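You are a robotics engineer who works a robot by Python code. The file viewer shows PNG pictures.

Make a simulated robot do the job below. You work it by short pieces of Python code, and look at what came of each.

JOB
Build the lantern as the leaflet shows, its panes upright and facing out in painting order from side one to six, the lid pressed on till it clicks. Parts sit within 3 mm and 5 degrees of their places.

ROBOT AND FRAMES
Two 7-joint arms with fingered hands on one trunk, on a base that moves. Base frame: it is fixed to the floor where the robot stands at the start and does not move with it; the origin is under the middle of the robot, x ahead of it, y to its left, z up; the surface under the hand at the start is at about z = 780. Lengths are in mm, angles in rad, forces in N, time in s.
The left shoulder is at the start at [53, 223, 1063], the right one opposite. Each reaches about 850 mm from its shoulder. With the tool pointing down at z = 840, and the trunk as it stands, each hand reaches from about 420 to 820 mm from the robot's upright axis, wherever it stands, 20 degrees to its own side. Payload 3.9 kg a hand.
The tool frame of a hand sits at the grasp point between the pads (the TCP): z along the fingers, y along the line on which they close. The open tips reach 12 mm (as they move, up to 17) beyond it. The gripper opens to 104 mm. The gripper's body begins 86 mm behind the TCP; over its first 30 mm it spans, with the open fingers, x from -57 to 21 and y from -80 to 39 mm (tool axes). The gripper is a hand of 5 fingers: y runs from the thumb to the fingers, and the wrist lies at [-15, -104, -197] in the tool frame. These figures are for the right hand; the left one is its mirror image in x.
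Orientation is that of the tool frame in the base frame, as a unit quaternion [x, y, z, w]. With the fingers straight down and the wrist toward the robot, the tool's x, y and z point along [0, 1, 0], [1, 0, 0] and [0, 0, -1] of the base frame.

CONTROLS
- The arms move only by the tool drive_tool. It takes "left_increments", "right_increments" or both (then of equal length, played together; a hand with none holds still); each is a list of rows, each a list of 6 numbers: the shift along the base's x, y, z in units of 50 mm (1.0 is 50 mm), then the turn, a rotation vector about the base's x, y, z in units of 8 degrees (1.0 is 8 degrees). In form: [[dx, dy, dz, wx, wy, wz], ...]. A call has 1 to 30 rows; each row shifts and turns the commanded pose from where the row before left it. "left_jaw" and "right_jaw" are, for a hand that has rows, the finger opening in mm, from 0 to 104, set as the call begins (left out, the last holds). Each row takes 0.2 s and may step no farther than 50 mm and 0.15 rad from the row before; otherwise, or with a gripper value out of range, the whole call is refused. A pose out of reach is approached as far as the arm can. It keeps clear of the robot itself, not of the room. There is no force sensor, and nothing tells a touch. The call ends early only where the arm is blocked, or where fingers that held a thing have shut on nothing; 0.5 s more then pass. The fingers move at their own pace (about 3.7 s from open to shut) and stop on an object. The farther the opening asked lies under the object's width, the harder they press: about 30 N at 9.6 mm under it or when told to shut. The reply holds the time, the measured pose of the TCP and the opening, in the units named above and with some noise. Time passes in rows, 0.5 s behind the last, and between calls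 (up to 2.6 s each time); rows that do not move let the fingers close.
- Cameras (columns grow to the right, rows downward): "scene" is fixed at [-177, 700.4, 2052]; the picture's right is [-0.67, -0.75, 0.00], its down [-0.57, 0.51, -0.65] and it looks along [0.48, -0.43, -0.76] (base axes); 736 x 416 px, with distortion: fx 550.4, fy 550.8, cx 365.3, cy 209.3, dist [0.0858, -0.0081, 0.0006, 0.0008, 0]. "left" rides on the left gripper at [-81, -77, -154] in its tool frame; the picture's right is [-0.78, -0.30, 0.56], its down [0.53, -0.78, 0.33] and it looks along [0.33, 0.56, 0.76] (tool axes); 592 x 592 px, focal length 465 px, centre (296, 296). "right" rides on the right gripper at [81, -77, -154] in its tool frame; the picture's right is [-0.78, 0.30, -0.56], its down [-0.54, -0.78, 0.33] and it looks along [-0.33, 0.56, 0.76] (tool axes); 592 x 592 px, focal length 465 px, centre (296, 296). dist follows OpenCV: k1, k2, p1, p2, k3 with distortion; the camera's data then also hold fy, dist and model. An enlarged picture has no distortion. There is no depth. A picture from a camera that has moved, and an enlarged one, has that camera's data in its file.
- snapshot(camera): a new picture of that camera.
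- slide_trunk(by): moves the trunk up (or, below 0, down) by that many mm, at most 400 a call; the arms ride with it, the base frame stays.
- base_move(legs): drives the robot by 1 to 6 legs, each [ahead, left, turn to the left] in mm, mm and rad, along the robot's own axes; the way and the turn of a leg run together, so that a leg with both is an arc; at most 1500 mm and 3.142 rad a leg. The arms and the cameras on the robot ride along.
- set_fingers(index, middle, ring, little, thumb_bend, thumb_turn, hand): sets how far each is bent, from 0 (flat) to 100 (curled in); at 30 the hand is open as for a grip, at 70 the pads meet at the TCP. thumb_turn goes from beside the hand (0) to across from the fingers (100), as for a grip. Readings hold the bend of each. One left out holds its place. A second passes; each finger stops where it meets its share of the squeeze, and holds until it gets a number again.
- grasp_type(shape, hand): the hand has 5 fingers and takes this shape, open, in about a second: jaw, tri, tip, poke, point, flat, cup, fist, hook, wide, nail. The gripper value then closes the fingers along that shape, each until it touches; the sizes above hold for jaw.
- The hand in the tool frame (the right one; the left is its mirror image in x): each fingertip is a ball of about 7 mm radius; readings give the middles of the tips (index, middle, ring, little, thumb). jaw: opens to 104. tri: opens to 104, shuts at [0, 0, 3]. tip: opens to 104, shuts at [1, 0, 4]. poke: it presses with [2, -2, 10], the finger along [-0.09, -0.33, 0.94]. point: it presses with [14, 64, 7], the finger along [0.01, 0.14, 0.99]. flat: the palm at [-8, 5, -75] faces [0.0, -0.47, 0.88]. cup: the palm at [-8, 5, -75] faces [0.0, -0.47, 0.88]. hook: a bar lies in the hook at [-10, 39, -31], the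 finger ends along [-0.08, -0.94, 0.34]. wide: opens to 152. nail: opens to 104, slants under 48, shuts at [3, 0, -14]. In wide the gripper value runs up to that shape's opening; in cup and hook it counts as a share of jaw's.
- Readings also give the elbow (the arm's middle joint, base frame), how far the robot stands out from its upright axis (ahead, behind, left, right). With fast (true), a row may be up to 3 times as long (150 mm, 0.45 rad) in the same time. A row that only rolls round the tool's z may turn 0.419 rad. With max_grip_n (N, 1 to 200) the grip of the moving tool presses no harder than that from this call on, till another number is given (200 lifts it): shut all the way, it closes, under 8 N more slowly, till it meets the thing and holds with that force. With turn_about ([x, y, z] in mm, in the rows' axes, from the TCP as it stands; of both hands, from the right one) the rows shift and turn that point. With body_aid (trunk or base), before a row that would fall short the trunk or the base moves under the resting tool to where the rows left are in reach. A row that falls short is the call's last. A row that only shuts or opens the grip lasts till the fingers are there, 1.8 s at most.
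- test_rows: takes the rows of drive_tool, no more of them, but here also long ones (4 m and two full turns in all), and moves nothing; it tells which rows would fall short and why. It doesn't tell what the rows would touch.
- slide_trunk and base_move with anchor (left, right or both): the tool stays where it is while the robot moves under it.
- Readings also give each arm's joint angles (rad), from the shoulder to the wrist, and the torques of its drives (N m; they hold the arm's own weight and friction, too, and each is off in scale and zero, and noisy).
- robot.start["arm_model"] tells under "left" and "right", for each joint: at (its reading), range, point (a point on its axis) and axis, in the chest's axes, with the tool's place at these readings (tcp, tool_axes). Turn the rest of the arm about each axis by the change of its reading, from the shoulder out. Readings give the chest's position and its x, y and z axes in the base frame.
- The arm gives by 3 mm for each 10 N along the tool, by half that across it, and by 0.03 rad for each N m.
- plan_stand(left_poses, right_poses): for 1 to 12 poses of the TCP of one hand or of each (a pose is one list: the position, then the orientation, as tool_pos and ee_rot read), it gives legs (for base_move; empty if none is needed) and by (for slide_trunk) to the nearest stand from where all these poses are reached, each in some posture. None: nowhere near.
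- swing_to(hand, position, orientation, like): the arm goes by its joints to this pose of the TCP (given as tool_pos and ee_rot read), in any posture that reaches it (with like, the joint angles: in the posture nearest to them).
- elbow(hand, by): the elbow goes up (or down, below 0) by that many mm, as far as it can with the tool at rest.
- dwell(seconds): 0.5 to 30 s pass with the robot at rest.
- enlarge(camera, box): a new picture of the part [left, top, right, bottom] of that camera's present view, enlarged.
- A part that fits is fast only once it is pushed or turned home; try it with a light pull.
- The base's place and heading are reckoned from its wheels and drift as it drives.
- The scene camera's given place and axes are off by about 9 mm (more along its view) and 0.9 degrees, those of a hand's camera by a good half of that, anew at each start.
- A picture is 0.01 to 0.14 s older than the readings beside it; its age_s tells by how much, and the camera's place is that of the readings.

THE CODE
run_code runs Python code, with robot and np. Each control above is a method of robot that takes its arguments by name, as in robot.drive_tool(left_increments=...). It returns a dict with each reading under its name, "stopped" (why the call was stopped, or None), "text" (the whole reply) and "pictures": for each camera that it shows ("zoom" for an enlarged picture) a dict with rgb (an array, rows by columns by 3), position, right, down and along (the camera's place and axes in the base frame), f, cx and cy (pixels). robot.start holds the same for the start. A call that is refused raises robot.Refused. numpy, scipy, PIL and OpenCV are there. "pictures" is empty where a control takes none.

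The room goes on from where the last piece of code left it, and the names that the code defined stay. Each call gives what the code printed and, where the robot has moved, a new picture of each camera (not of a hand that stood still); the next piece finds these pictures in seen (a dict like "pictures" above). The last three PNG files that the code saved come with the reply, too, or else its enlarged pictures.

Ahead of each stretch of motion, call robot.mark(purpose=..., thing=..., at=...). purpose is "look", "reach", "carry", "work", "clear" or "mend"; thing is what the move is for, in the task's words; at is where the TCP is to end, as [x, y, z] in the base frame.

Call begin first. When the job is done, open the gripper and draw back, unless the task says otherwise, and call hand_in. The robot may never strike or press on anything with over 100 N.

Request:
begin()

```text
The code runs in /workdir/runs/start0.
time: 0.0
left_tool_pos: [358.4, 421.0, 1097.4]
left_ee_rot: [0.707, 0.707, 0.0, 0.001]
left_finger_gap: 103.6
left_shape: jaw
left_bend: [30.0, 30.0, 30.0, 30.0, 30.0, 97.0]
left_fingertips: [[-6.2, 58.2, 2.6], [10.9, 58.4, 3.9], [28.0, 60.7, 0.2], [43.2, 56.9, -19.8], [0.7, -59.2, 1.7]]
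left_joint angles: [0.806, 1.97, -0.08, 2.005, 1.909, -1.346, 0.379]
left_joint torques: [4.5, 9.6, 5.22, -3.47, -0.16, 0.76, -0.02]
left_elbow: [-8.3, 525.5, 1173.4]
right_tool_pos: [431.4, 67.6, 1153.0]
right_ee_rot: [0.707, 0.707, -0.001, -0.001]
right_finger_gap: 103.6
right_shape: jaw
right_bend: [30.0, 30.0, 30.0, 30.0, 30.0, 97.0]
right_fingertips: [[6.5, 58.0, 2.4], [-11.0, 58.5, 3.9], [-27.9, 58.8, -0.3], [-42.7, 57.4, -18.8], [0.3, -58.8, 1.4]]
right_joint angles: [2.36, 0.112, -1.358, 1.536, -1.585, 1.78, -1.717]
right_joint torques: [16.26, 4.23, 6.81, -4.3, -1.06, -0.33, 0.17]
right_elbow: [313.5, -240.6, 1260.5]
trunk travel left (down, up): [-186.0, 205.0]
robot x, y, heading: [4.0, -1.0, -0.005]
stands out: [507.0, 420.0, 603.0, 299.0]
chest position: [14.4, 1.8, 1068.2]
chest axes: [[0.9886, -0.0003, -0.1508], [0.0, 1.0, -0.0022], [0.1508, 0.0022, 0.9886]]
at 0 s; pictures: scene, right, left
```

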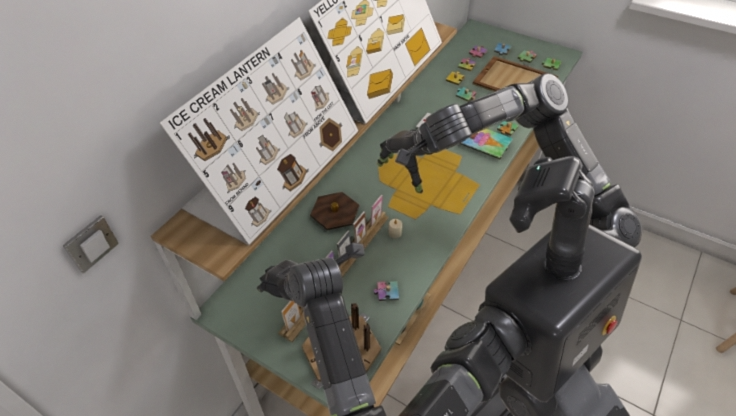

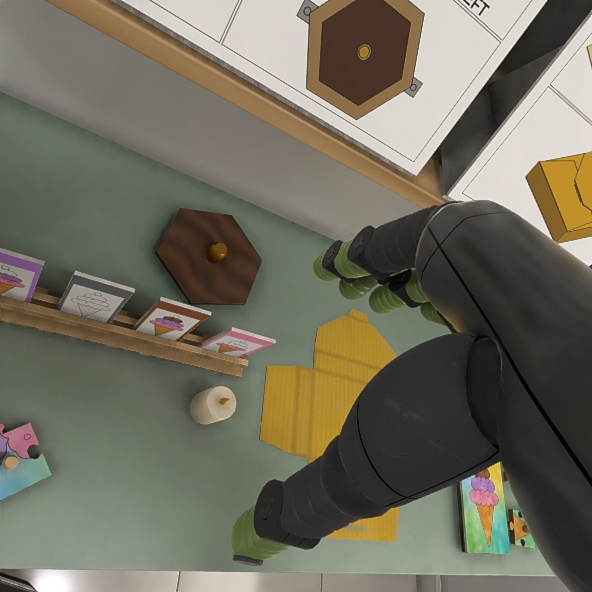

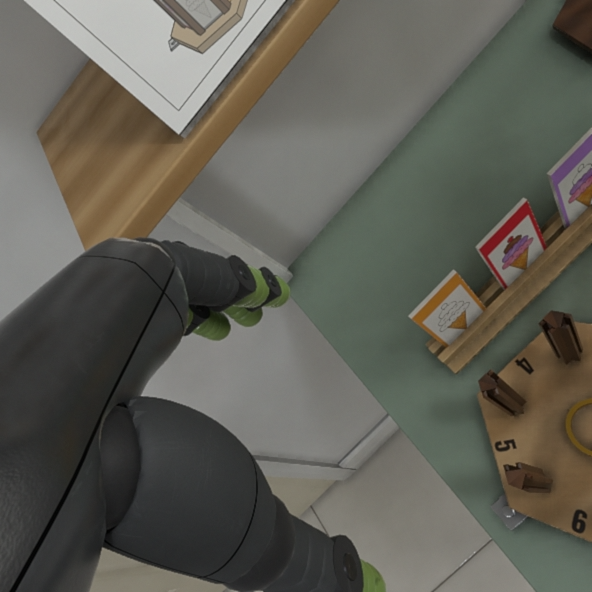

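```python
from PIL import Image
import json
def save(p,name,scale=1):
    im=Image.fromarray(p['rgb'] if isinstance(p,dict) else p)
    if scale!=1: im=im.resize((int(im.width*scale),int(im.height*scale)),Image.LANCZOS)
    im.save(name)
r=robot.enlarge(camera='scene',box=[155,10,365,250])
print(r['text']); print({k:(v if k!='rgb' else v.shape) for k,v in r['pictures']['zoom'].items()})
save(r['pictures']['zoom'],'leaf.png')
print(robot.start.keys())
print(json.dumps(robot.start['arm_model'],default=str))
```

```text
1.75 times; it has an f, cx and cy of its own
{'position': array([-177. ,  700.4, 2052. ]), 'right': array([-0.6668, -0.7452,  0.    ]), 'down': array([-0.5679,  0.5082, -0.6475]), 'along': array([ 0.4825, -0.4318, -0.7621]), 'f': 963.0, 'cx': 550.1, 'cy': 344.8, 'age_s': 0.053, 'rgb': (416, 736, 3)}
dict_keys(['stopped', 'text', 'time', 'left_tool_pos', 'left_ee_rot', 'left_finger_gap', 'left_shape', 'left_bend', 'left_fingertips', 'left_joint angles', 'left_joint torques', 'left_elbow', 'right_tool_pos', 'right_ee_rot', 'right_finger_gap', 'right_shape', 'right_bend', 'right_fingertips', 'right_joint angles', 'right_joint torques', 'right_elbow', 'trunk travel left (down, up)', 'robot x, y, heading', 'stands out', 'chest position', 'chest axes', 'pictures', 'arm_model'])
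{"left": {"at": [0.80599, 1.97048, -0.08063, 2.00626, 1.90974, -1.346, 0.37839], "range": [[-1.15192, 2.96706], [-0.40143, 2.56563], [-2.56563, 2.56563], [0.03491, 2.51327], [-2.86234, 2.86234], [-2.00713, 2.00713], [-3.00197, 3.00197]], "point": [[39.3, 151.2, 0.9], [39.3, 220.7, 1.0], [11.6, 311.2, 27.7], [-38.0, 522.9, 103.3], [39.9, 504.9, 161.4], [202.9, 430.7, 262.5], [242.2, 430.8, 224.0]], "axis": [[0.0003, -1.0, -0.0022], [0.692, -0.0013, 0.7219], [0.2812, -0.9205, -0.2713], [0.607, 0.3896, -0.6927], [-0.7926, 0.361, -0.4915], [-0.257, -0.9286, -0.2676], [-0.7157, -0.0032, 0.6984]], "slides": [false, false, false, false, false, false, false], "tcp": [336.0, 416.4, 83.2], "tool_axes": [[-0.0011, 1.0, 0.0034], [0.9885, 0.0006, 0.1513], [0.1513, 0.0035, -0.9885]]}, "right": {"at": [2.36021, 0.111, -1.35839, 1.53659, -1.58441, 1.78076, -1.71775], "range": [[-1.15192, 2.96706], [-0.40143, 2.56563], [-2.56563, 2.56563], [0.03491, 2.51327], [-2.86234, 2.86234], [-2.00713, 2.00713], [-3.00197, 3.00197]], "point": [[39.4, -155.9, 0.2], [39.4, -225.4, 0.1], [108.2, -236.4, 69.4], [267.2, -242.7, 235.8], [276.4, -152.0, 274.1], [266.1, 46.7, 325.8], [305.4, 46.9, 287.3]], "axis": [[0.0003, -1.0, -0.0022], [0.7103, 0.0018, -0.7039], [0.6996, -0.1121, 0.7057], [-0.7107, -0.2112, 0.6711], [-0.0499, 0.9666, 0.2514], [-0.692, 0.148, -0.7065], [0.7147, 0.0031, -0.6994]], "slides": [false, false, false, false, false, false, false], "tcp": [398.9, 62.5, 146.5], "tool_axes": [[-0.0011, 1.0, 0.0034], [0.9887, 0.0006, 0.1499], [0.1499, 0.0035, -0.9887]]}}
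at 0 s; pictures: leaf.png
```

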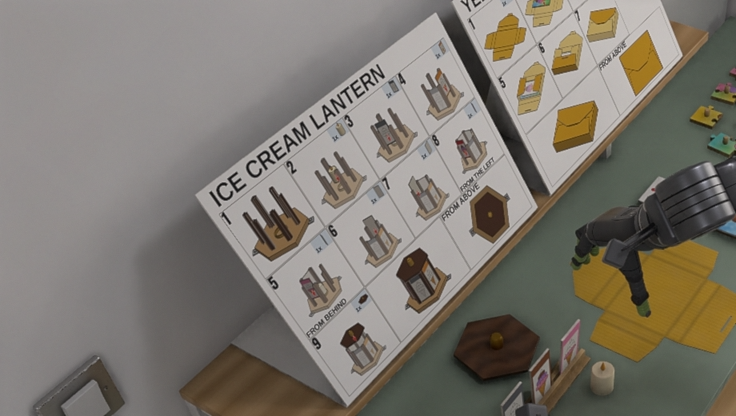

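```python
def zoom(cam,box,name,scale=1):
    r=robot.enlarge(camera=cam,box=box); p=r['pictures']['zoom']; save(p,name,scale); print(name,r['text']); return p
z1=zoom('scene',[180,95,280,165],'z1.png',2)
z2=zoom('scene',[240,45,340,115],'z2.png',2)
z3=zoom('scene',[205,135,305,205],'z3.png',2)
```

```text
z1.png 5.97 times; it has an f, cx and cy of its own
z2.png 5.99 times; it has an f, cx and cy of its own
z3.png 5.96 times; it has an f, cx and cy of its own
at 0 s; pictures: z1.png, z2.png, z3.png
```

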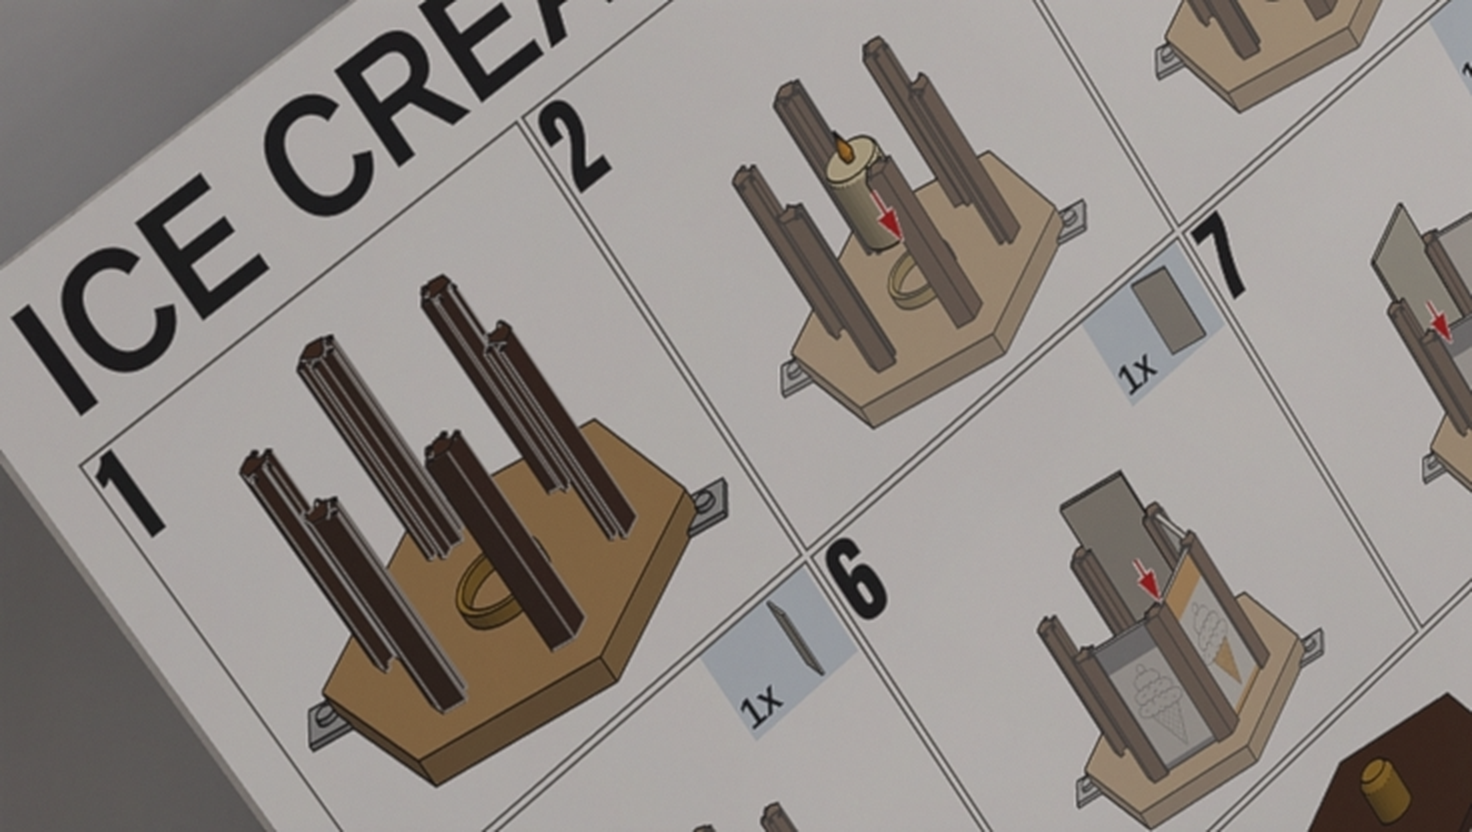

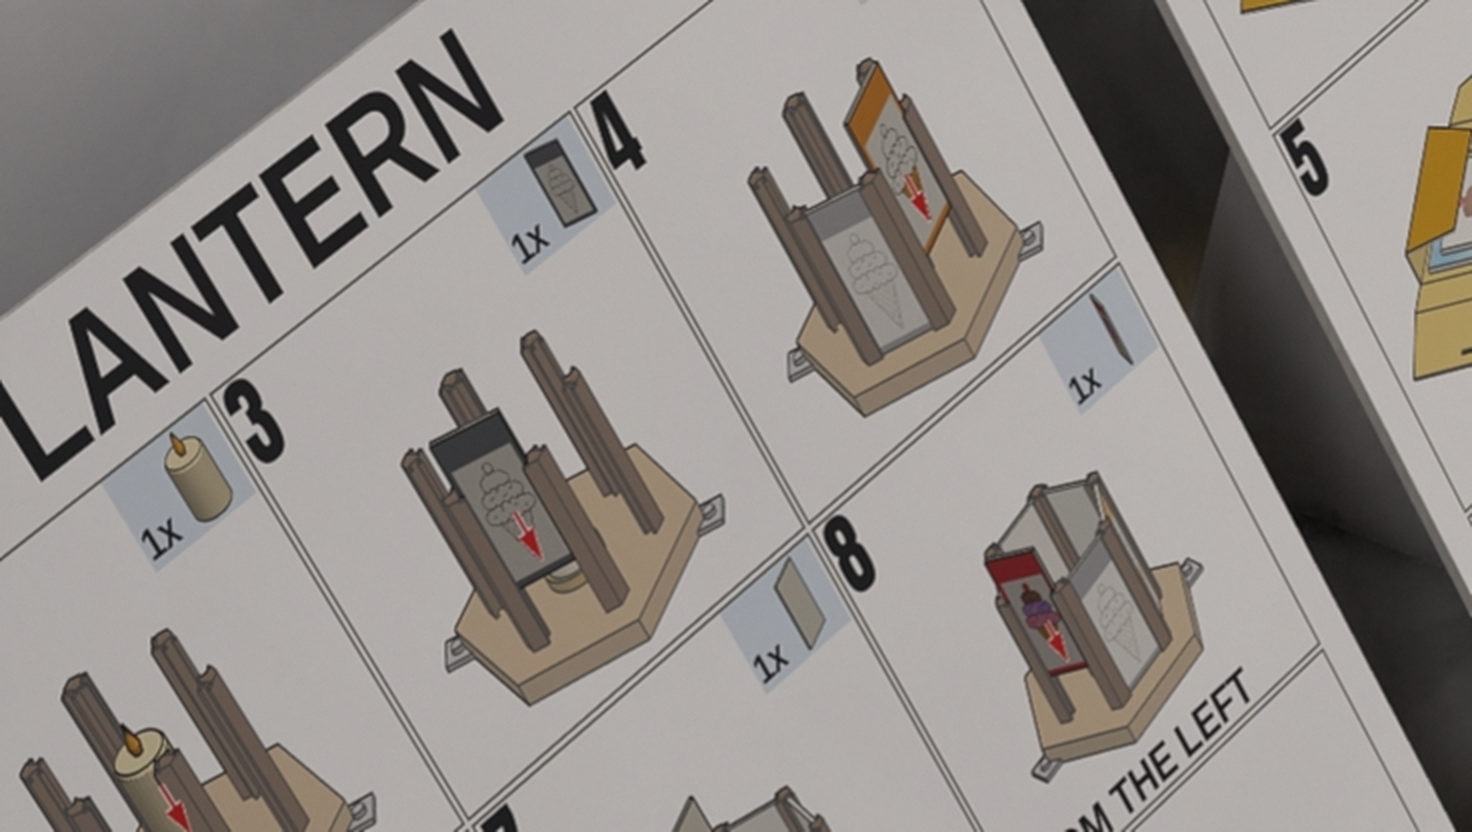

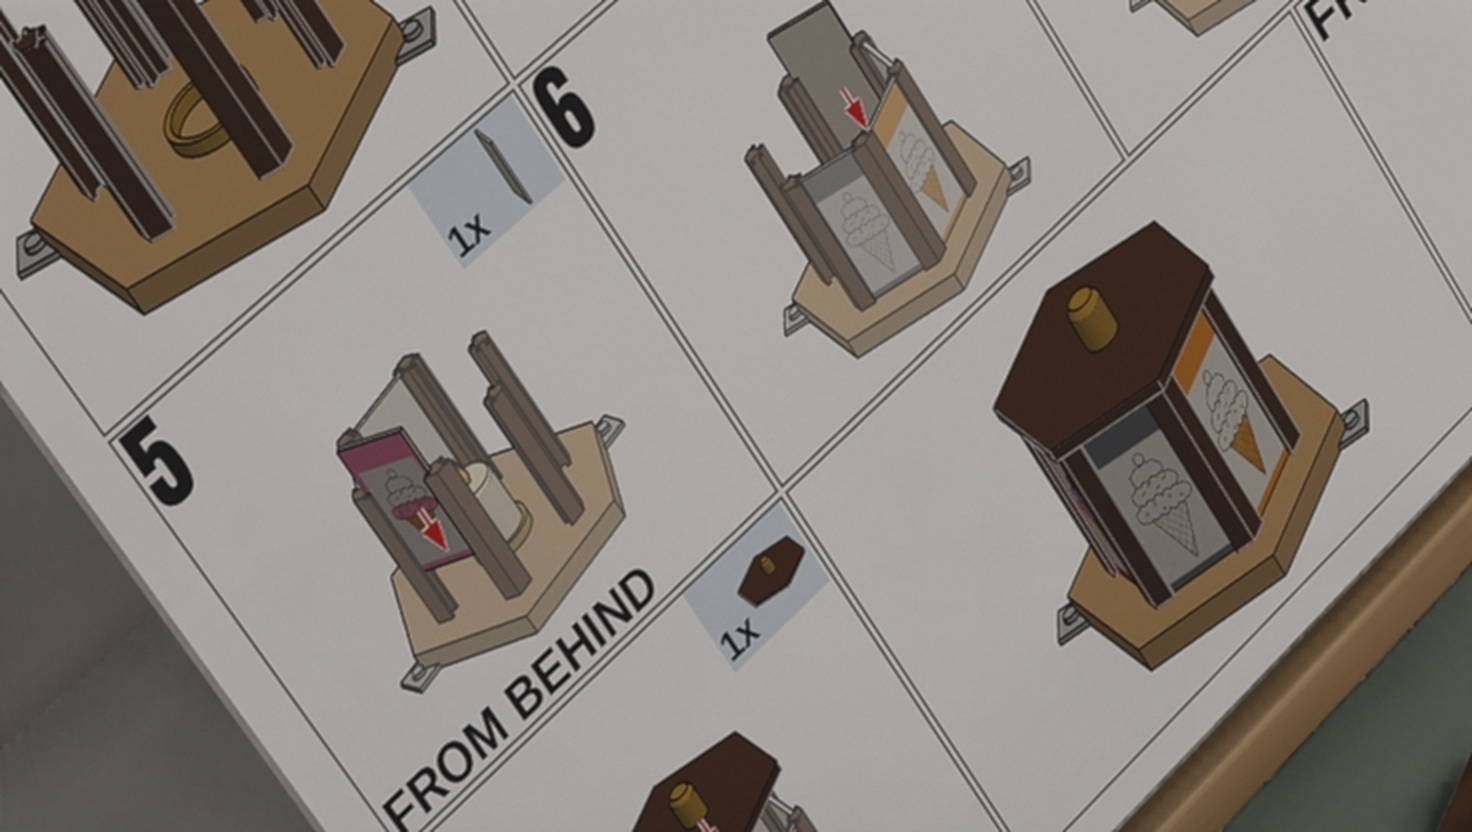

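```python
z1=zoom('scene',[260,90,360,160],'z1.png',2)
z2=zoom('scene',[215,175,315,245],'z2.png',2)
z3=zoom('scene',[270,180,420,400],'z3.png',2)
```

```text
z1.png 5.97 times; it has an f, cx and cy of its own
z2.png 5.95 times; it has an f, cx and cy of its own
z3.png 1.91 times; it has an f, cx and cy of its own
at 0 s; pictures: z1.png, z2.png, z3.png
```

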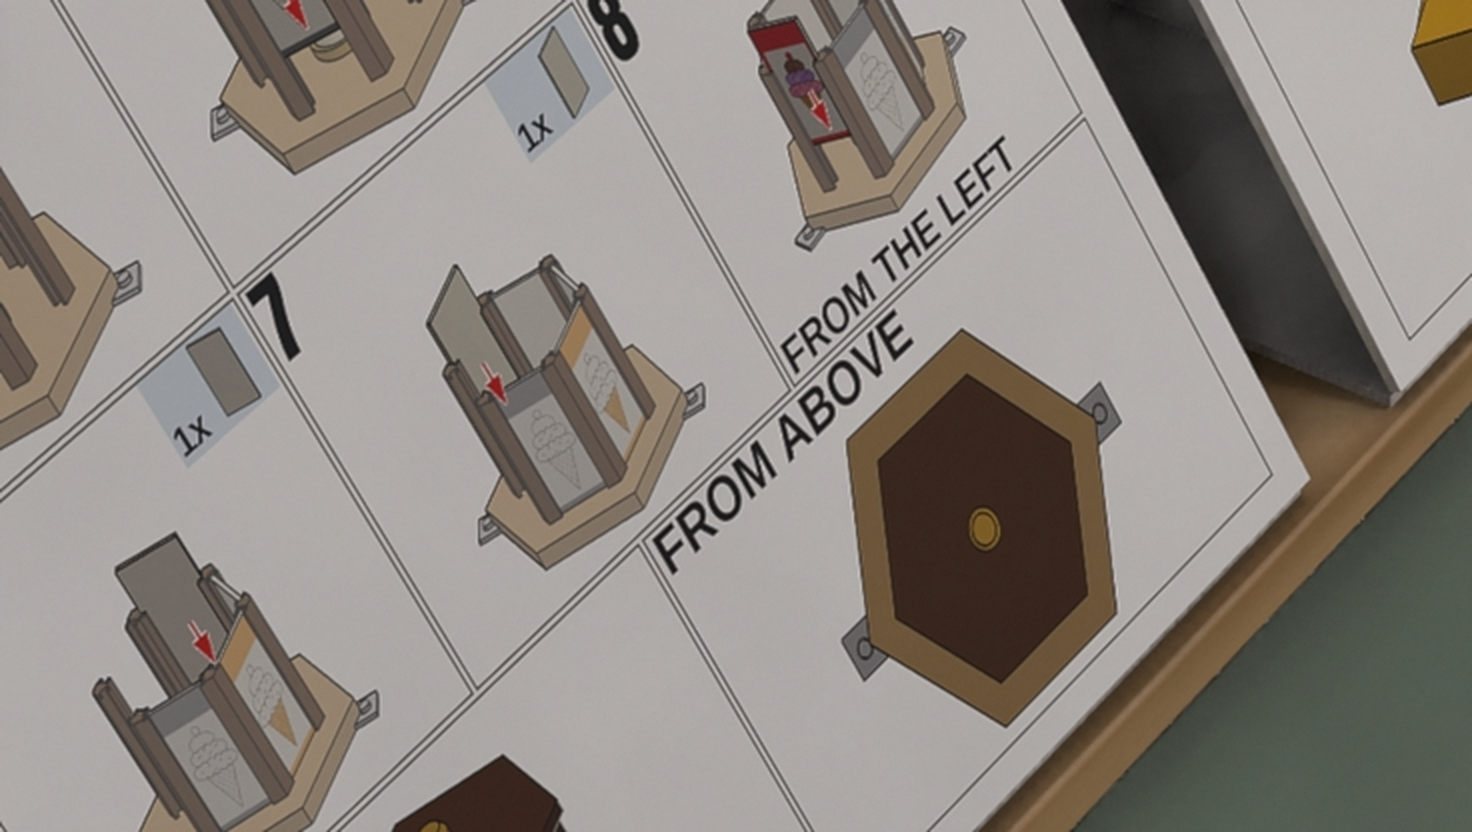

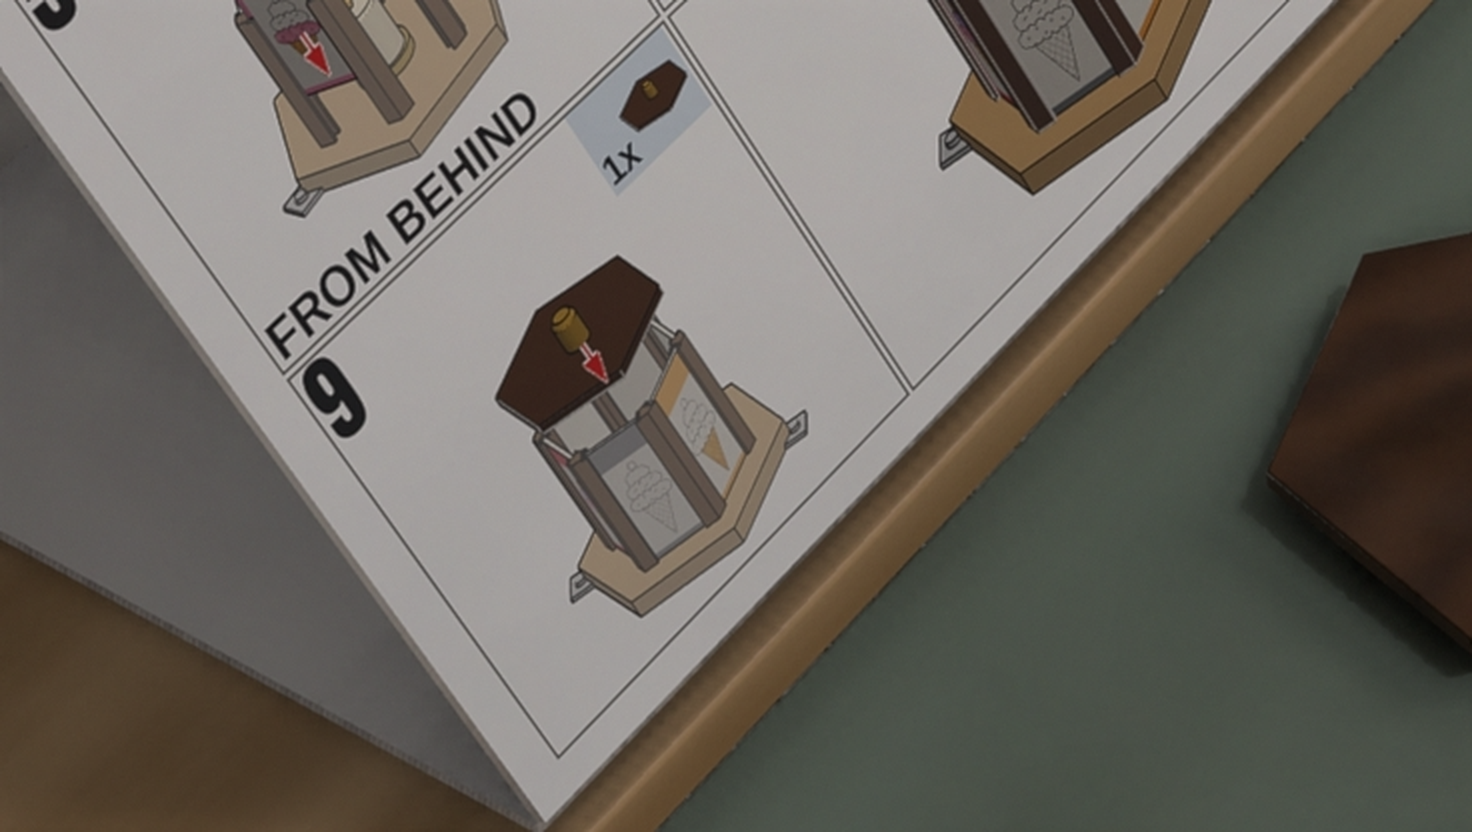

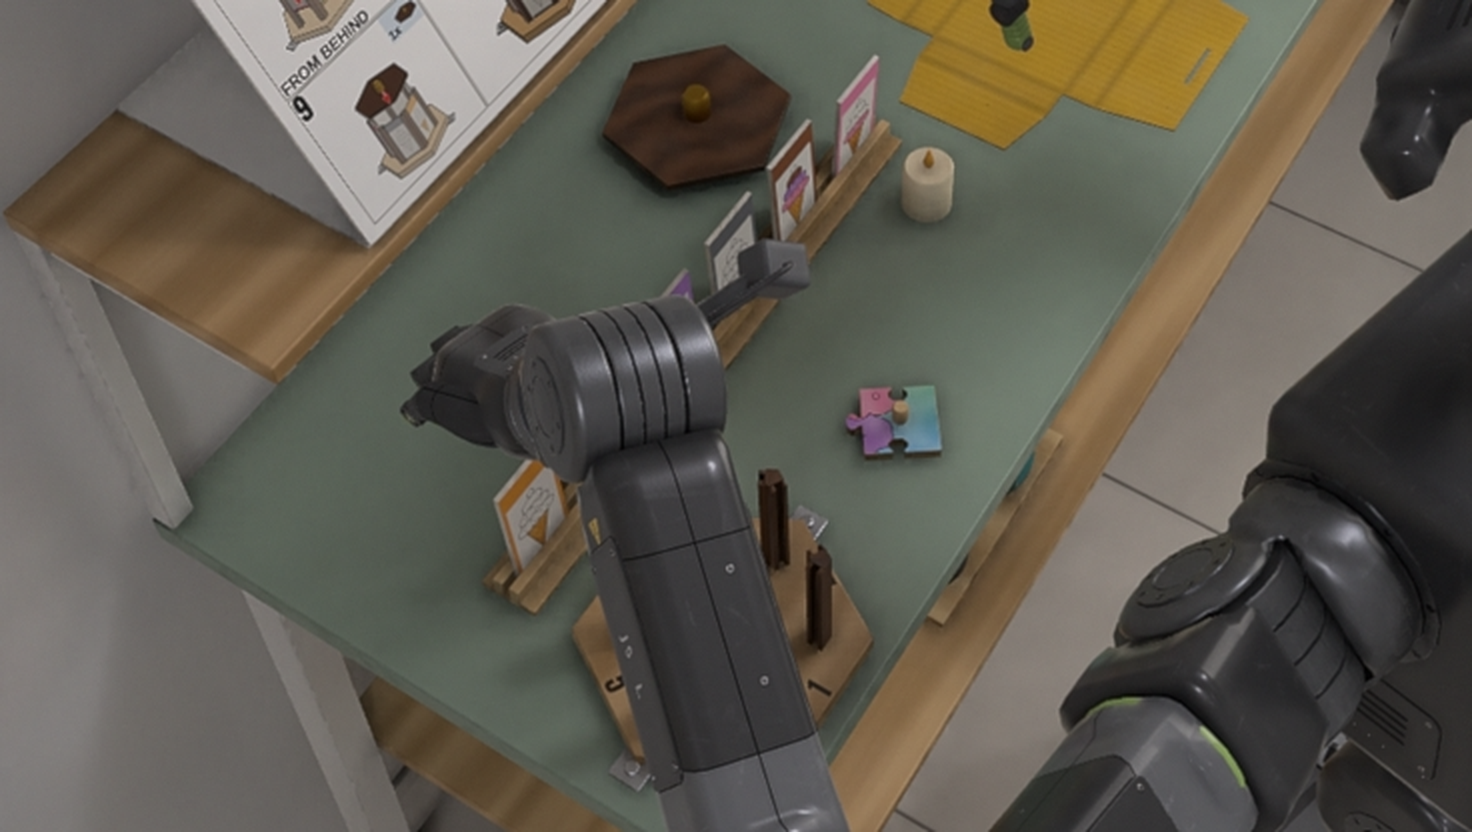

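```python
zr1=zoom('right',[0,220,150,370],'z1.png',1.5)
zr2=zoom('right',[130,270,290,430],'z2.png',1.5)
zl1=zoom('left',[392,150,592,380],'z3.png',1.5)
```

```text
z1.png 3.95 times; it has an f, cx and cy of its own
z2.png 3.70 times; it has an f, cx and cy of its own
z3.png 2.57 times; it has an f, cx and cy of its own
at 0 s; pictures: z1.png, z2.png, z3.png
```

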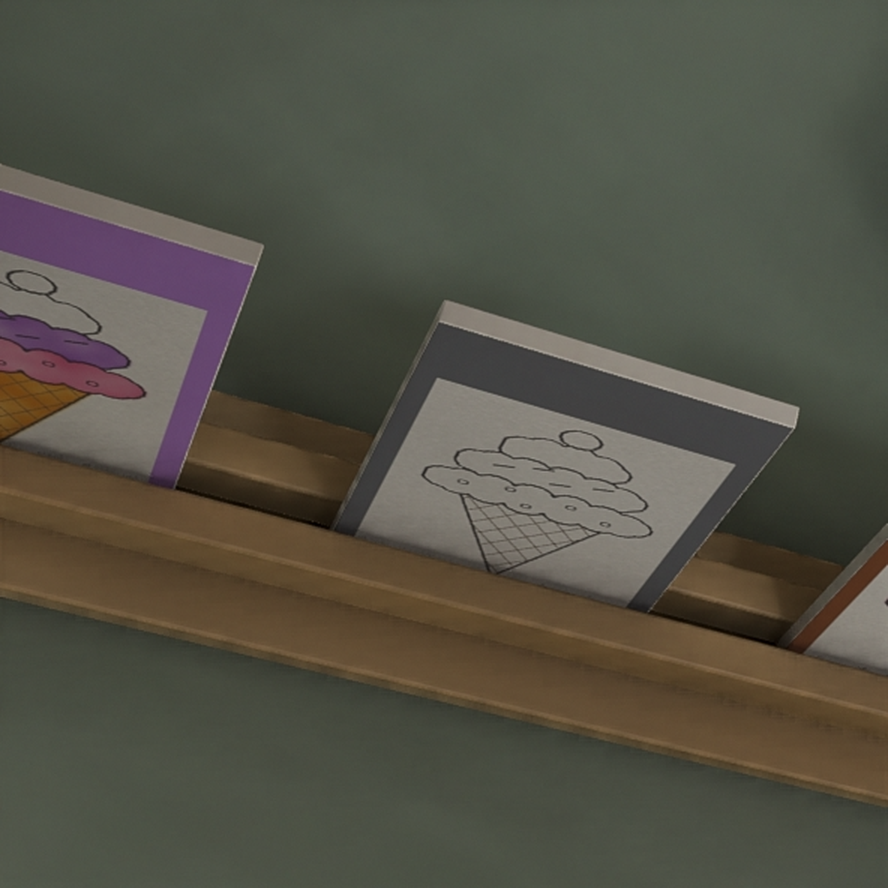

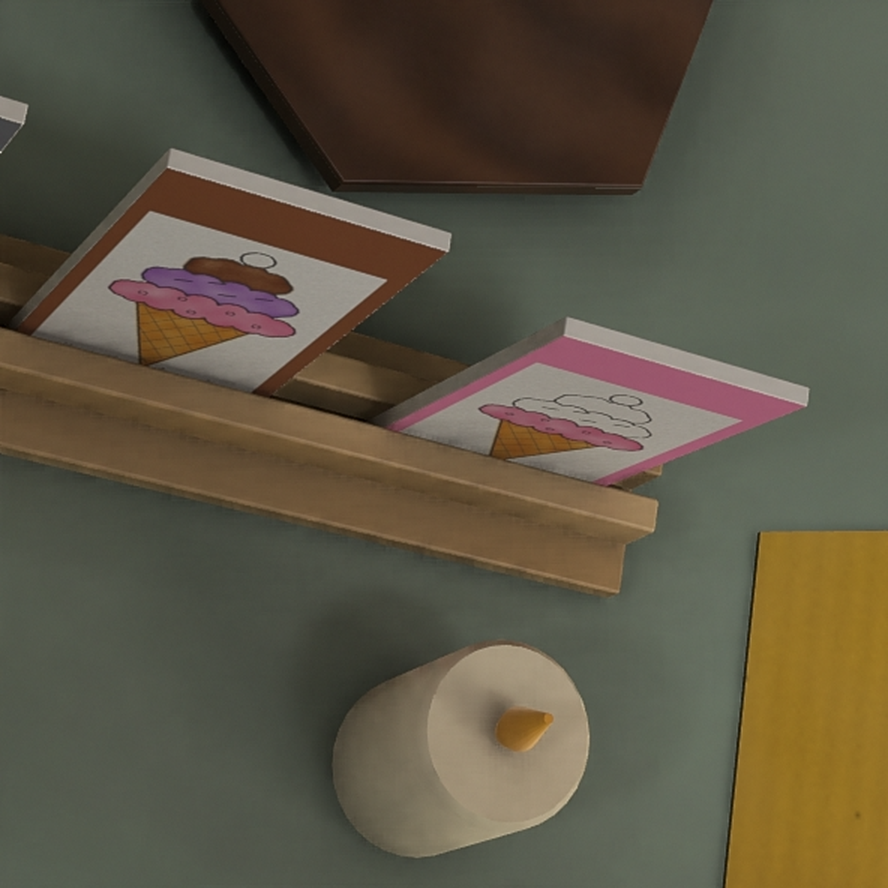

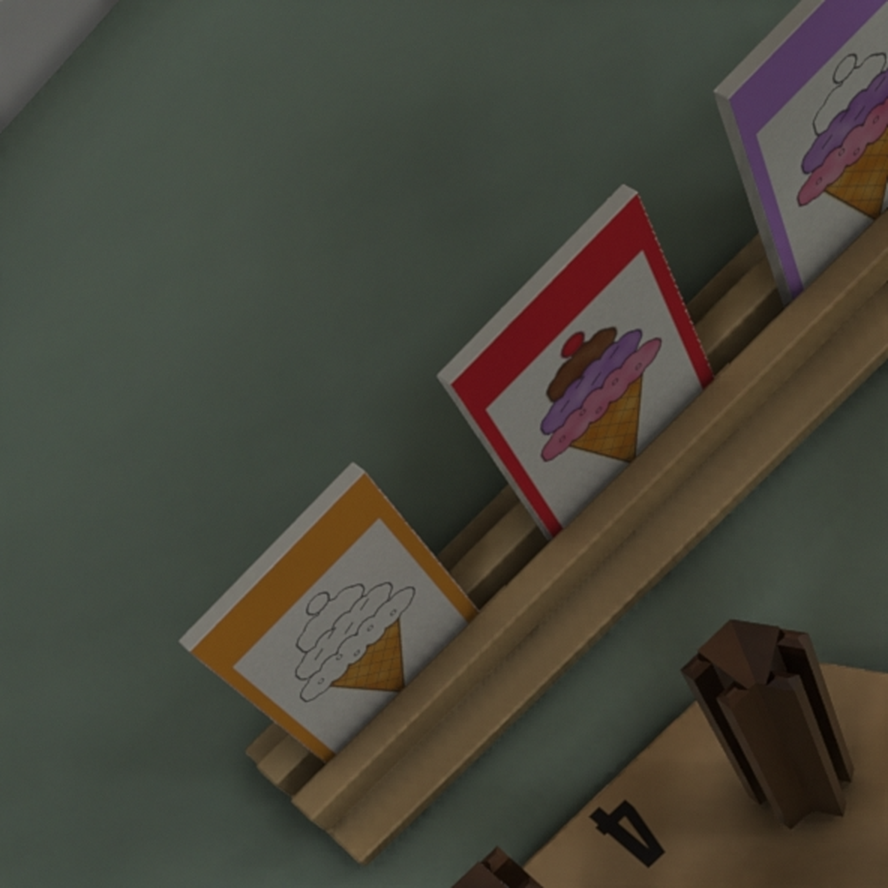

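```python
zl2=zoom('left',[352,300,592,540],'z1.png',1.5)
zl3=zoom('left',[462,340,562,440],'z2.png',1.5)
zs=zoom('scene',[290,280,400,400],'z3.png',2)
for c in ['scene','left','right']:
    print(c,{k:(v if k!='rgb' else v.shape) for k,v in robot.start['pictures'][c].items()})
```

```text
z1.png 2.47 times; it has an f, cx and cy of its own
z2.png 5.92 times; it has an f, cx and cy of its own
z3.png 3.52 times; it has an f, cx and cy of its own
scene {'position': array([-177. ,  700.4, 2052. ]), 'right': array([-0.6668, -0.7452,  0.    ]), 'down': array([-0.5679,  0.5082, -0.6475]), 'along': array([ 0.4825, -0.4318, -0.7621]), 'f': 550.4, 'cx': 365.3, 'cy': 209.3, 'fy': 550.8, 'dist': array([ 0.0858, -0.0081,  0.0006,  0.0008,  0.    ]), 'model': 'radial', 'age_s': 0.053, 'rgb': (416, 736, 3)}
left {'position': array([ 282.4,  339.7, 1252.7]), 'right': array([-0.2966, -0.7764, -0.556 ]), 'down': array([-0.7763,  0.5351, -0.3332]), 'along': array([ 0.5563,  0.3328, -0.7615]), 'f': 465.4, 'cx': 296.0, 'cy': 296.0, 'age_s': 0.033, 'rgb': (592, 592, 3)}
right {'position': array([ 354.5,  148.8, 1305.8]), 'right': array([ 0.2976, -0.7743,  0.5583]), 'down': array([-0.7765, -0.5366, -0.3303]), 'along': array([ 0.5555, -0.3353, -0.7609]), 'f': 465.4, 'cx': 296.0, 'cy': 296.0, 'age_s': 0.031, 'rgb': (592, 592, 3)}
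at 0 s; pictures: z1.png, z2.png, z3.png
```

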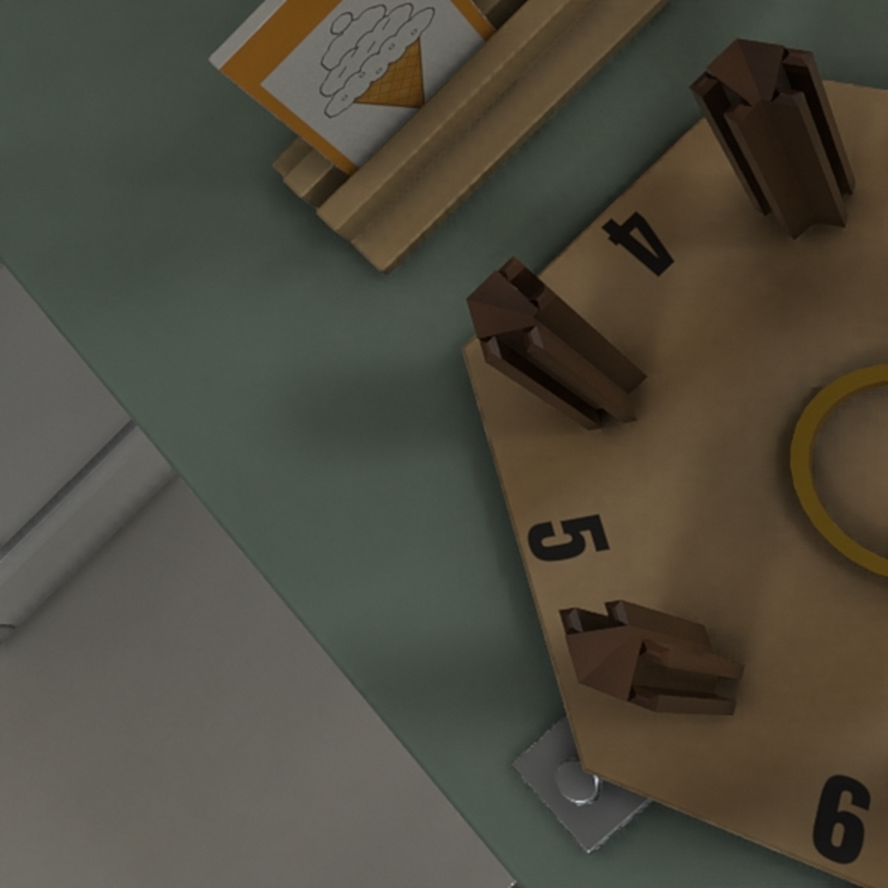

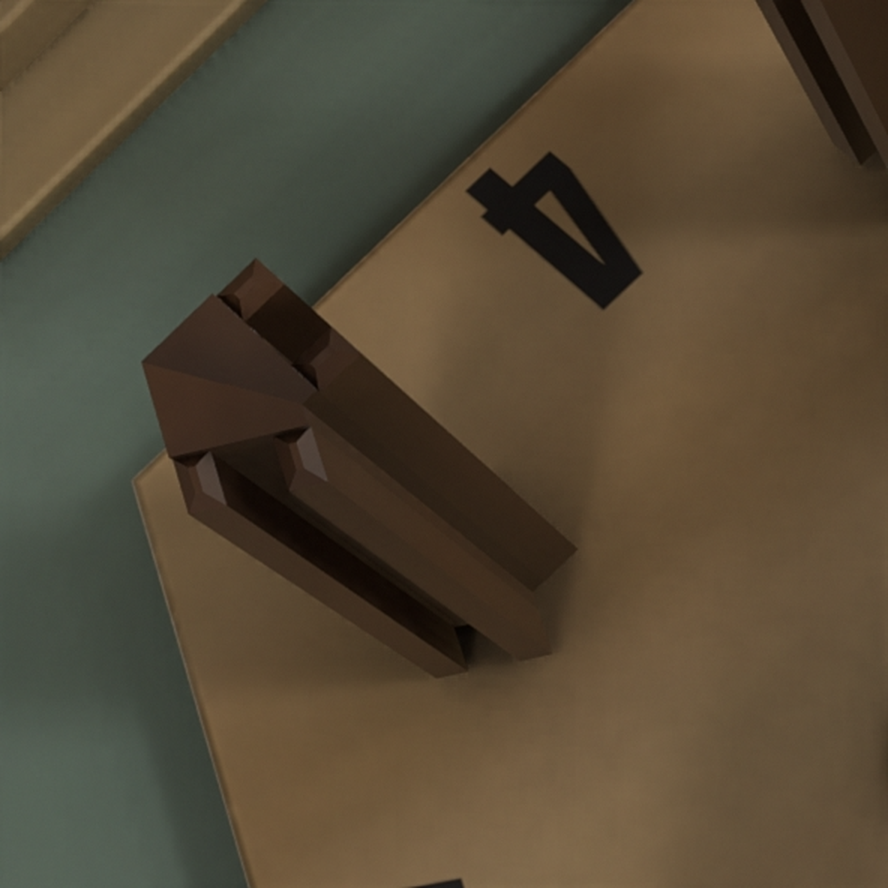

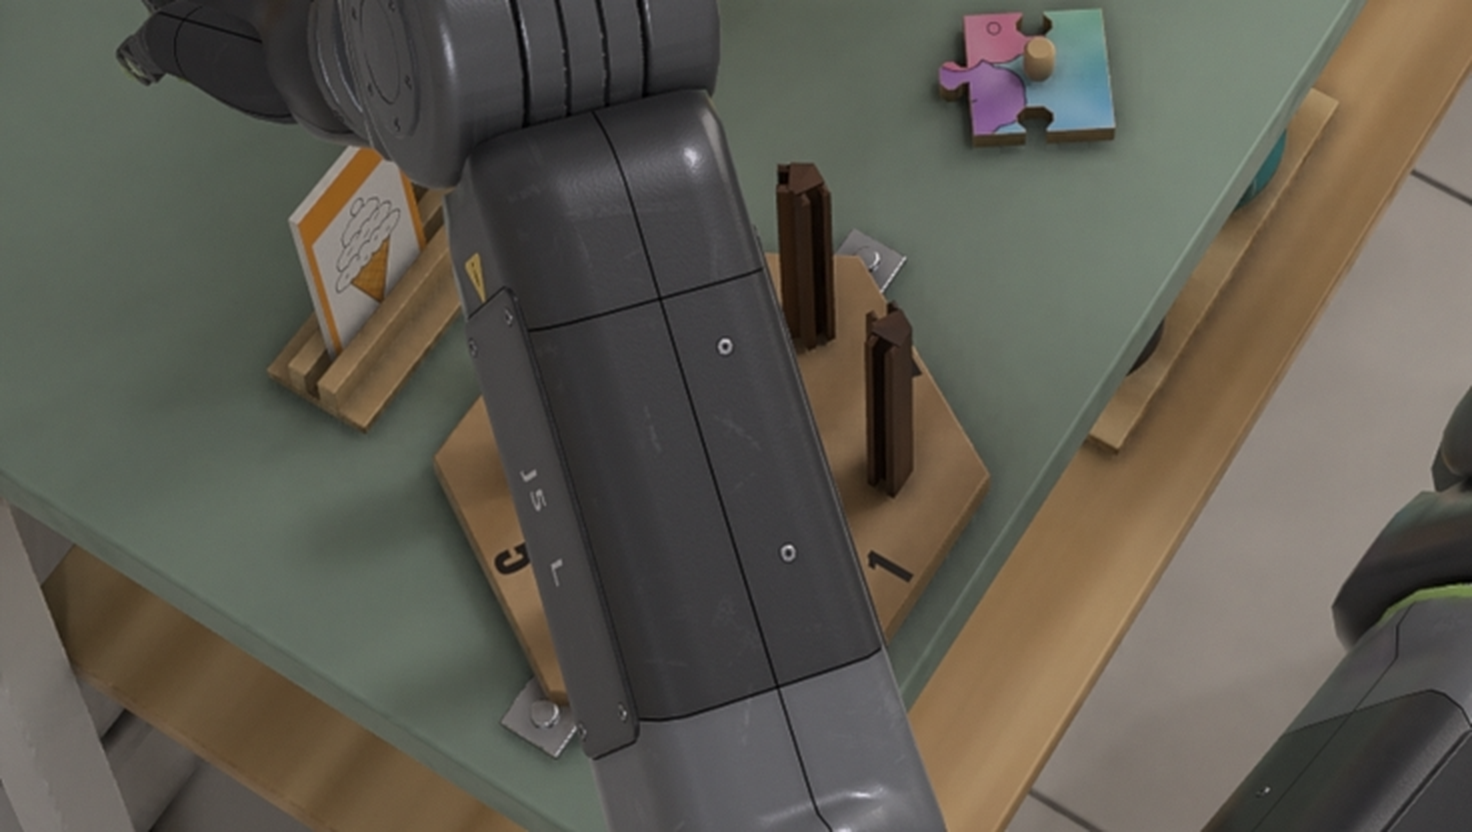

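```python
import cv2
from scipy.spatial.transform import Rotation as Rot
np.set_printoptions(precision=2,suppress=True,linewidth=160)
def camR(p):
    M=np.array([p['right'],p['down'],p['along']]).T
    u,s,vt=np.linalg.svd(M); return u@vt
def ray(p,u,v,s=1):
    u=(u+0.5)/s-0.5; v=(v+0.5)/s-0.5
    if 'dist' in p and p['dist'] is not None:
        K=np.array([[p['f'],0,p['cx']],[0,p.get('fy',p['f']),p['cy']],[0,0,1]])
        x,y=cv2.undistortPoints(np.array([[[u,v]]],float),K,np.array(p['dist']))[0,0]
    else: x=(u-p['cx'])/p['f']; y=(v-p['cy'])/p['f']
    d=camR(p)@np.array([x,y,1]); return np.array(p['position'],float),d/np.linalg.norm(d)
def onz(p,u,v,z,s=1):
    o,d=ray(p,u,v,s); return o+d*(z-o[2])/d[2]
def tri(*rays):
    A=np.zeros((3,3));b=np.zeros(3)
    for o,d in rays:
        M=np.eye(3)-np.outer(d,d);A+=M;b+=M@o
    X=np.linalg.solve(A,b)
    return X,[round(float(np.linalg.norm(np.cross(X-o,d))),2) for o,d in rays]
def proj(p,X,s=1):
    X=np.atleast_2d(X); c=(X-p['position'])@camR(p)
    x=c[:,0]/c[:,2];y=c[:,1]/c[:,2]
    if 'dist' in p:
        k1,k2,p1,p2,k3=p['dist'];r2=x*x+y*y;q=1+k1*r2+k2*r2*r2
        x,y=x*q+2*p1*x*y+p2*(r2+2*x*x),y*q+p1*(r2+2*y*y)+2*p2*x*y
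    return (np.c_[x*p['f']+p['cx'],y*p.get('fy',p['f'])+p['cy']]+0.5)*s-0.5
S0,L0,R0=[robot.start['pictures'][c] for c in ['scene','left','right']]
print('rack near-left corner',tri(ray(zl2,385,272,1.5),ray(zs,363,431,2)))
print('orange top front left',tri(ray(zl1,190,650,1.5),ray(zs,297,222,2)))
print('base corner 45',tri(ray(zl2,463,347,1.5),ray(zs,435,461,2)))
print('bracket',tri(ray(zl2,514,765,1.5),ray(zs,501,720,2)))
print('flame',tri(ray(zr2,548,718,1.5),ray(z3,929,150,2)))
print('pink top right front',tri(ray(zr2,807,405,1.5),ray(z3,879,59,2)))
print('yellow corner',tri(ray(zr2,759,532,1.5),ray(z3,901,101,2)))
print('knob',tri(ray(R0,219,251),ray(z3,696,95,2)))
print('table front edge', onz(R0,0,569,780),onz(R0,550,574,780))
print('table left edge', onz(L0,290,297,780),onz(L0,530,585,780))
print('table back edge', onz(L0,290,268,780),onz(L0,524,0,780),onz(R0,0,92,780),onz(R0,330,238,780))
for z in [855,860,865,870]:
  print(z)
  for n,p,a,b in [('orange',zl1,(190,650),(366,473)),('red',zl1,(450,384),(637,194)),('grey',zr1,(439,321),(796,429)),('brown',zr2,(167,168),(449,251)),('pink',zr2,(565,336),(807,405))]:
    A=onz(p,*a,z,1.5);B=onz(p,*b,z,1.5); print(n,A,B,(A+B)/2,np.linalg.norm(A-B).round(1),np.degrees(np.arctan2(*(A-B)[1::-1])).round(1))
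print('posts',[onz(zl2,u,v,875,1.5) for u,v in [(755,70),(500,310),(605,665)]])
print('base',[onz(zl2,u,v,792,1.5) for u,v in [(463,347),(585,768)]],[onz(zs,u,v,792,2) for u,v in [(435,461),(858,257),(989,475)]])
```

```text
rack near-left corner (array([428.99, 409.87, 785.28]), [4.22, 4.22])
orange top front left (array([453.07, 404.1 , 894.87]), [3.27, 3.27])
base corner 45 (array([399.83, 400.23, 792.59]), [4.92, 4.92])
bracket (array([312.27, 439.84, 782.64]), [3.99, 3.99])
flame (array([538.56, -48.61, 792.68]), [8.52, 8.52])
pink top right front (array([595.88, -46.49, 859.48]), [10.62, 10.62])
yellow corner (array([ 627.92, -103.4 ,  735.02]), [10.84, 10.84])
knob (array([681.93,  59.73, 827.74]), [8.89, 8.89])
table front edge [318.66  85.55 780.  ] [ 558.9  -718.87  780.  ]
table left edge [632.01 555.05 780.  ] [254.02 443.75 780.  ]
table back edge [673.04 539.67 780.  ] [802.69 116.59 780.  ] [736.97 361.24 780.  ] [ 876.4  -102.85  780.  ]
855
orange [476.11 411.98 855.  ] [491.77 355.63 855.  ] [483.94 383.8  855.  ] 58.5 105.5
red [500.01 329.07 855.  ] [515.95 272.91 855.  ] [507.98 300.99 855.  ] 58.4 105.8
grey [554.99 175.12 855.  ] [571.34 119.3  855.  ] [563.16 147.21 855.  ] 58.2 106.3
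brown [578.89  93.4  855.  ] [595.65  37.88 855.  ] [587.27  65.64 855.  ] 58.0 106.8
pink [593.25   8.65 855.  ] [609.86 -46.62 855.  ] [601.56 -18.99 855.  ] 57.7 106.7
860
orange [473.68 411.07 860.  ] [489.14 355.43 860.  ] [481.41 383.25 860.  ] 57.7 105.5
red [497.27 329.2  860.  ] [513.01 273.75 860.  ] [505.14 301.47 860.  ] 57.6 105.8
grey [552.76 174.82 860.  ] [568.94 119.63 860.  ] [560.85 147.23 860.  ] 57.5 106.3
brown [576.4   94.01 860.  ] [592.98  39.11 860.  ] [584.69  66.56 860.  ] 57.4 106.8
pink [590.6  10.2 860. ] [607.03 -44.45 860.  ] [598.82 -17.13 860.  ] 57.1 106.7
865
orange [471.24 410.16 865.  ] [486.51 355.23 865.  ] [478.87 382.69 865.  ] 57.0 105.5
red [494.53 329.33 865.  ] [510.08 274.59 865.  ] [502.31 301.96 865.  ] 56.9 105.8
grey [550.54 174.53 865.  ] [566.53 119.96 865.  ] [558.54 147.24 865.  ] 56.9 106.3
brown [573.91  94.63 865.  ] [590.3   40.34 865.  ] [582.1   67.48 865.  ] 56.7 106.8
pink [587.96  11.76 865.  ] [604.2  -42.29 865.  ] [596.08 -15.26 865.  ] 56.4 106.7
870
orange [468.81 409.25 870.  ] [483.87 355.03 870.  ] [476.34 382.14 870.  ] 56.3 105.5
red [491.8  329.47 870.  ] [507.14 275.43 870.  ] [499.47 302.45 870.  ] 56.2 105.8
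grey [548.32 174.24 870.  ] [564.13 120.28 870.  ] [556.22 147.26 870.  ] 56.2 106.3
brown [571.42  95.24 870.  ] [587.63  41.57 870.  ] [579.52  68.41 870.  ] 56.1 106.8
pink [585.31  13.31 870.  ] [601.36 -40.12 870.  ] [593.34 -13.4  870.  ] 55.8 106.7
posts [array([404.69, 313.79, 875.  ]), array([385.8 , 380.93, 875.  ]), array([318.37, 397.86, 875.  ])]
base [array([404.57, 402.62, 792.  ]), array([308.82, 426.  , 792.  ])] [array([395.25, 398.31, 792.  ]), array([356.36, 233.38, 792.  ]), array([261.1 , 256.41, 792.  ])]
at 0 s; pictures: none, as the robot has not moved
```

```python
AM=robot.start['arm_model']
def Rz(a): return Rot.from_euler('z',a,degrees=True).as_matrix()
R0T=np.array([[0,1,0],[1,0,0],[0,0,-1.]]).T
def RT(psi,tx=0,ty=0):
    return Rz(psi)@R0T@Rot.from_euler('y',ty,degrees=True).as_matrix()@Rot.from_euler('x',tx,degrees=True).as_matrix()
def pose(p,R): return [float(x) for x in p]+[float(x) for x in Rot.from_matrix(R).as_quat()]
th0=16.4; C=np.array([333,330.])
def uv(a): return np.array([np.cos(np.radians(a)),np.sin(np.radians(a))])
panes={1:(558,147),2:(478,382),3:(596,-15),4:(530,225),5:(582,67),6:(502,302)}
def side(k): return C-62*uv(th0+60*(k-1))
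for hand in ['left','right']:
  for k in range(1,7):
    ps=[pose([*panes[k],z],RT(th0)) for z in (865,985)]+[pose([*side(k),z],RT(th0+60*(k-1))) for z in (875,985)]
    try:
        r=robot.plan_stand(**{hand+'_poses':ps}); print(hand,k,r['text'][:200])
    except Exception as e: print(hand,k,e)
zh=zoom('scene',[360,110,470,200],'z1.png',2)
zb=zoom('scene',[436,200,736,416],'z2.png',2)
```

```text
left 1 legs: [[-75.0, -75.0, 0.0]]
by: 0.0
left 2 legs: []
by: 100.0
left 3 legs: [[75.0, 75.0, 0.0]]
by: 0.0
left 4 legs: []
by: 0.0
left 5 legs: []
by: 100.0
left 6 legs: []
by: 0.0
right 1 legs: [[0.0, 150.0, 0.0]]
by: 0.0
right 2 legs: [[75.0, 150.0, 0.0]]
by: 0.0
right 3 legs: [[75.0, 75.0, 0.0]]
by: 0.0
right 4 legs: [[75.0, 150.0, 0.0], [0.0, 0.0, 0.524]]
by: 0.0
right 5 legs: [[0.0, 225.0, 0.0], [0.0, 0.0, 0.524]]
by: 0.0
right 6 legs: [[-75.0, 300.0, 0.0]]
by: 0.0
z1.png 4.64 times; it has an f, cx and cy of its own
z2.png 1.95 times; it has an f, cx and cy of its own
at 0 s; pictures: scene, z1.png, z2.png
```

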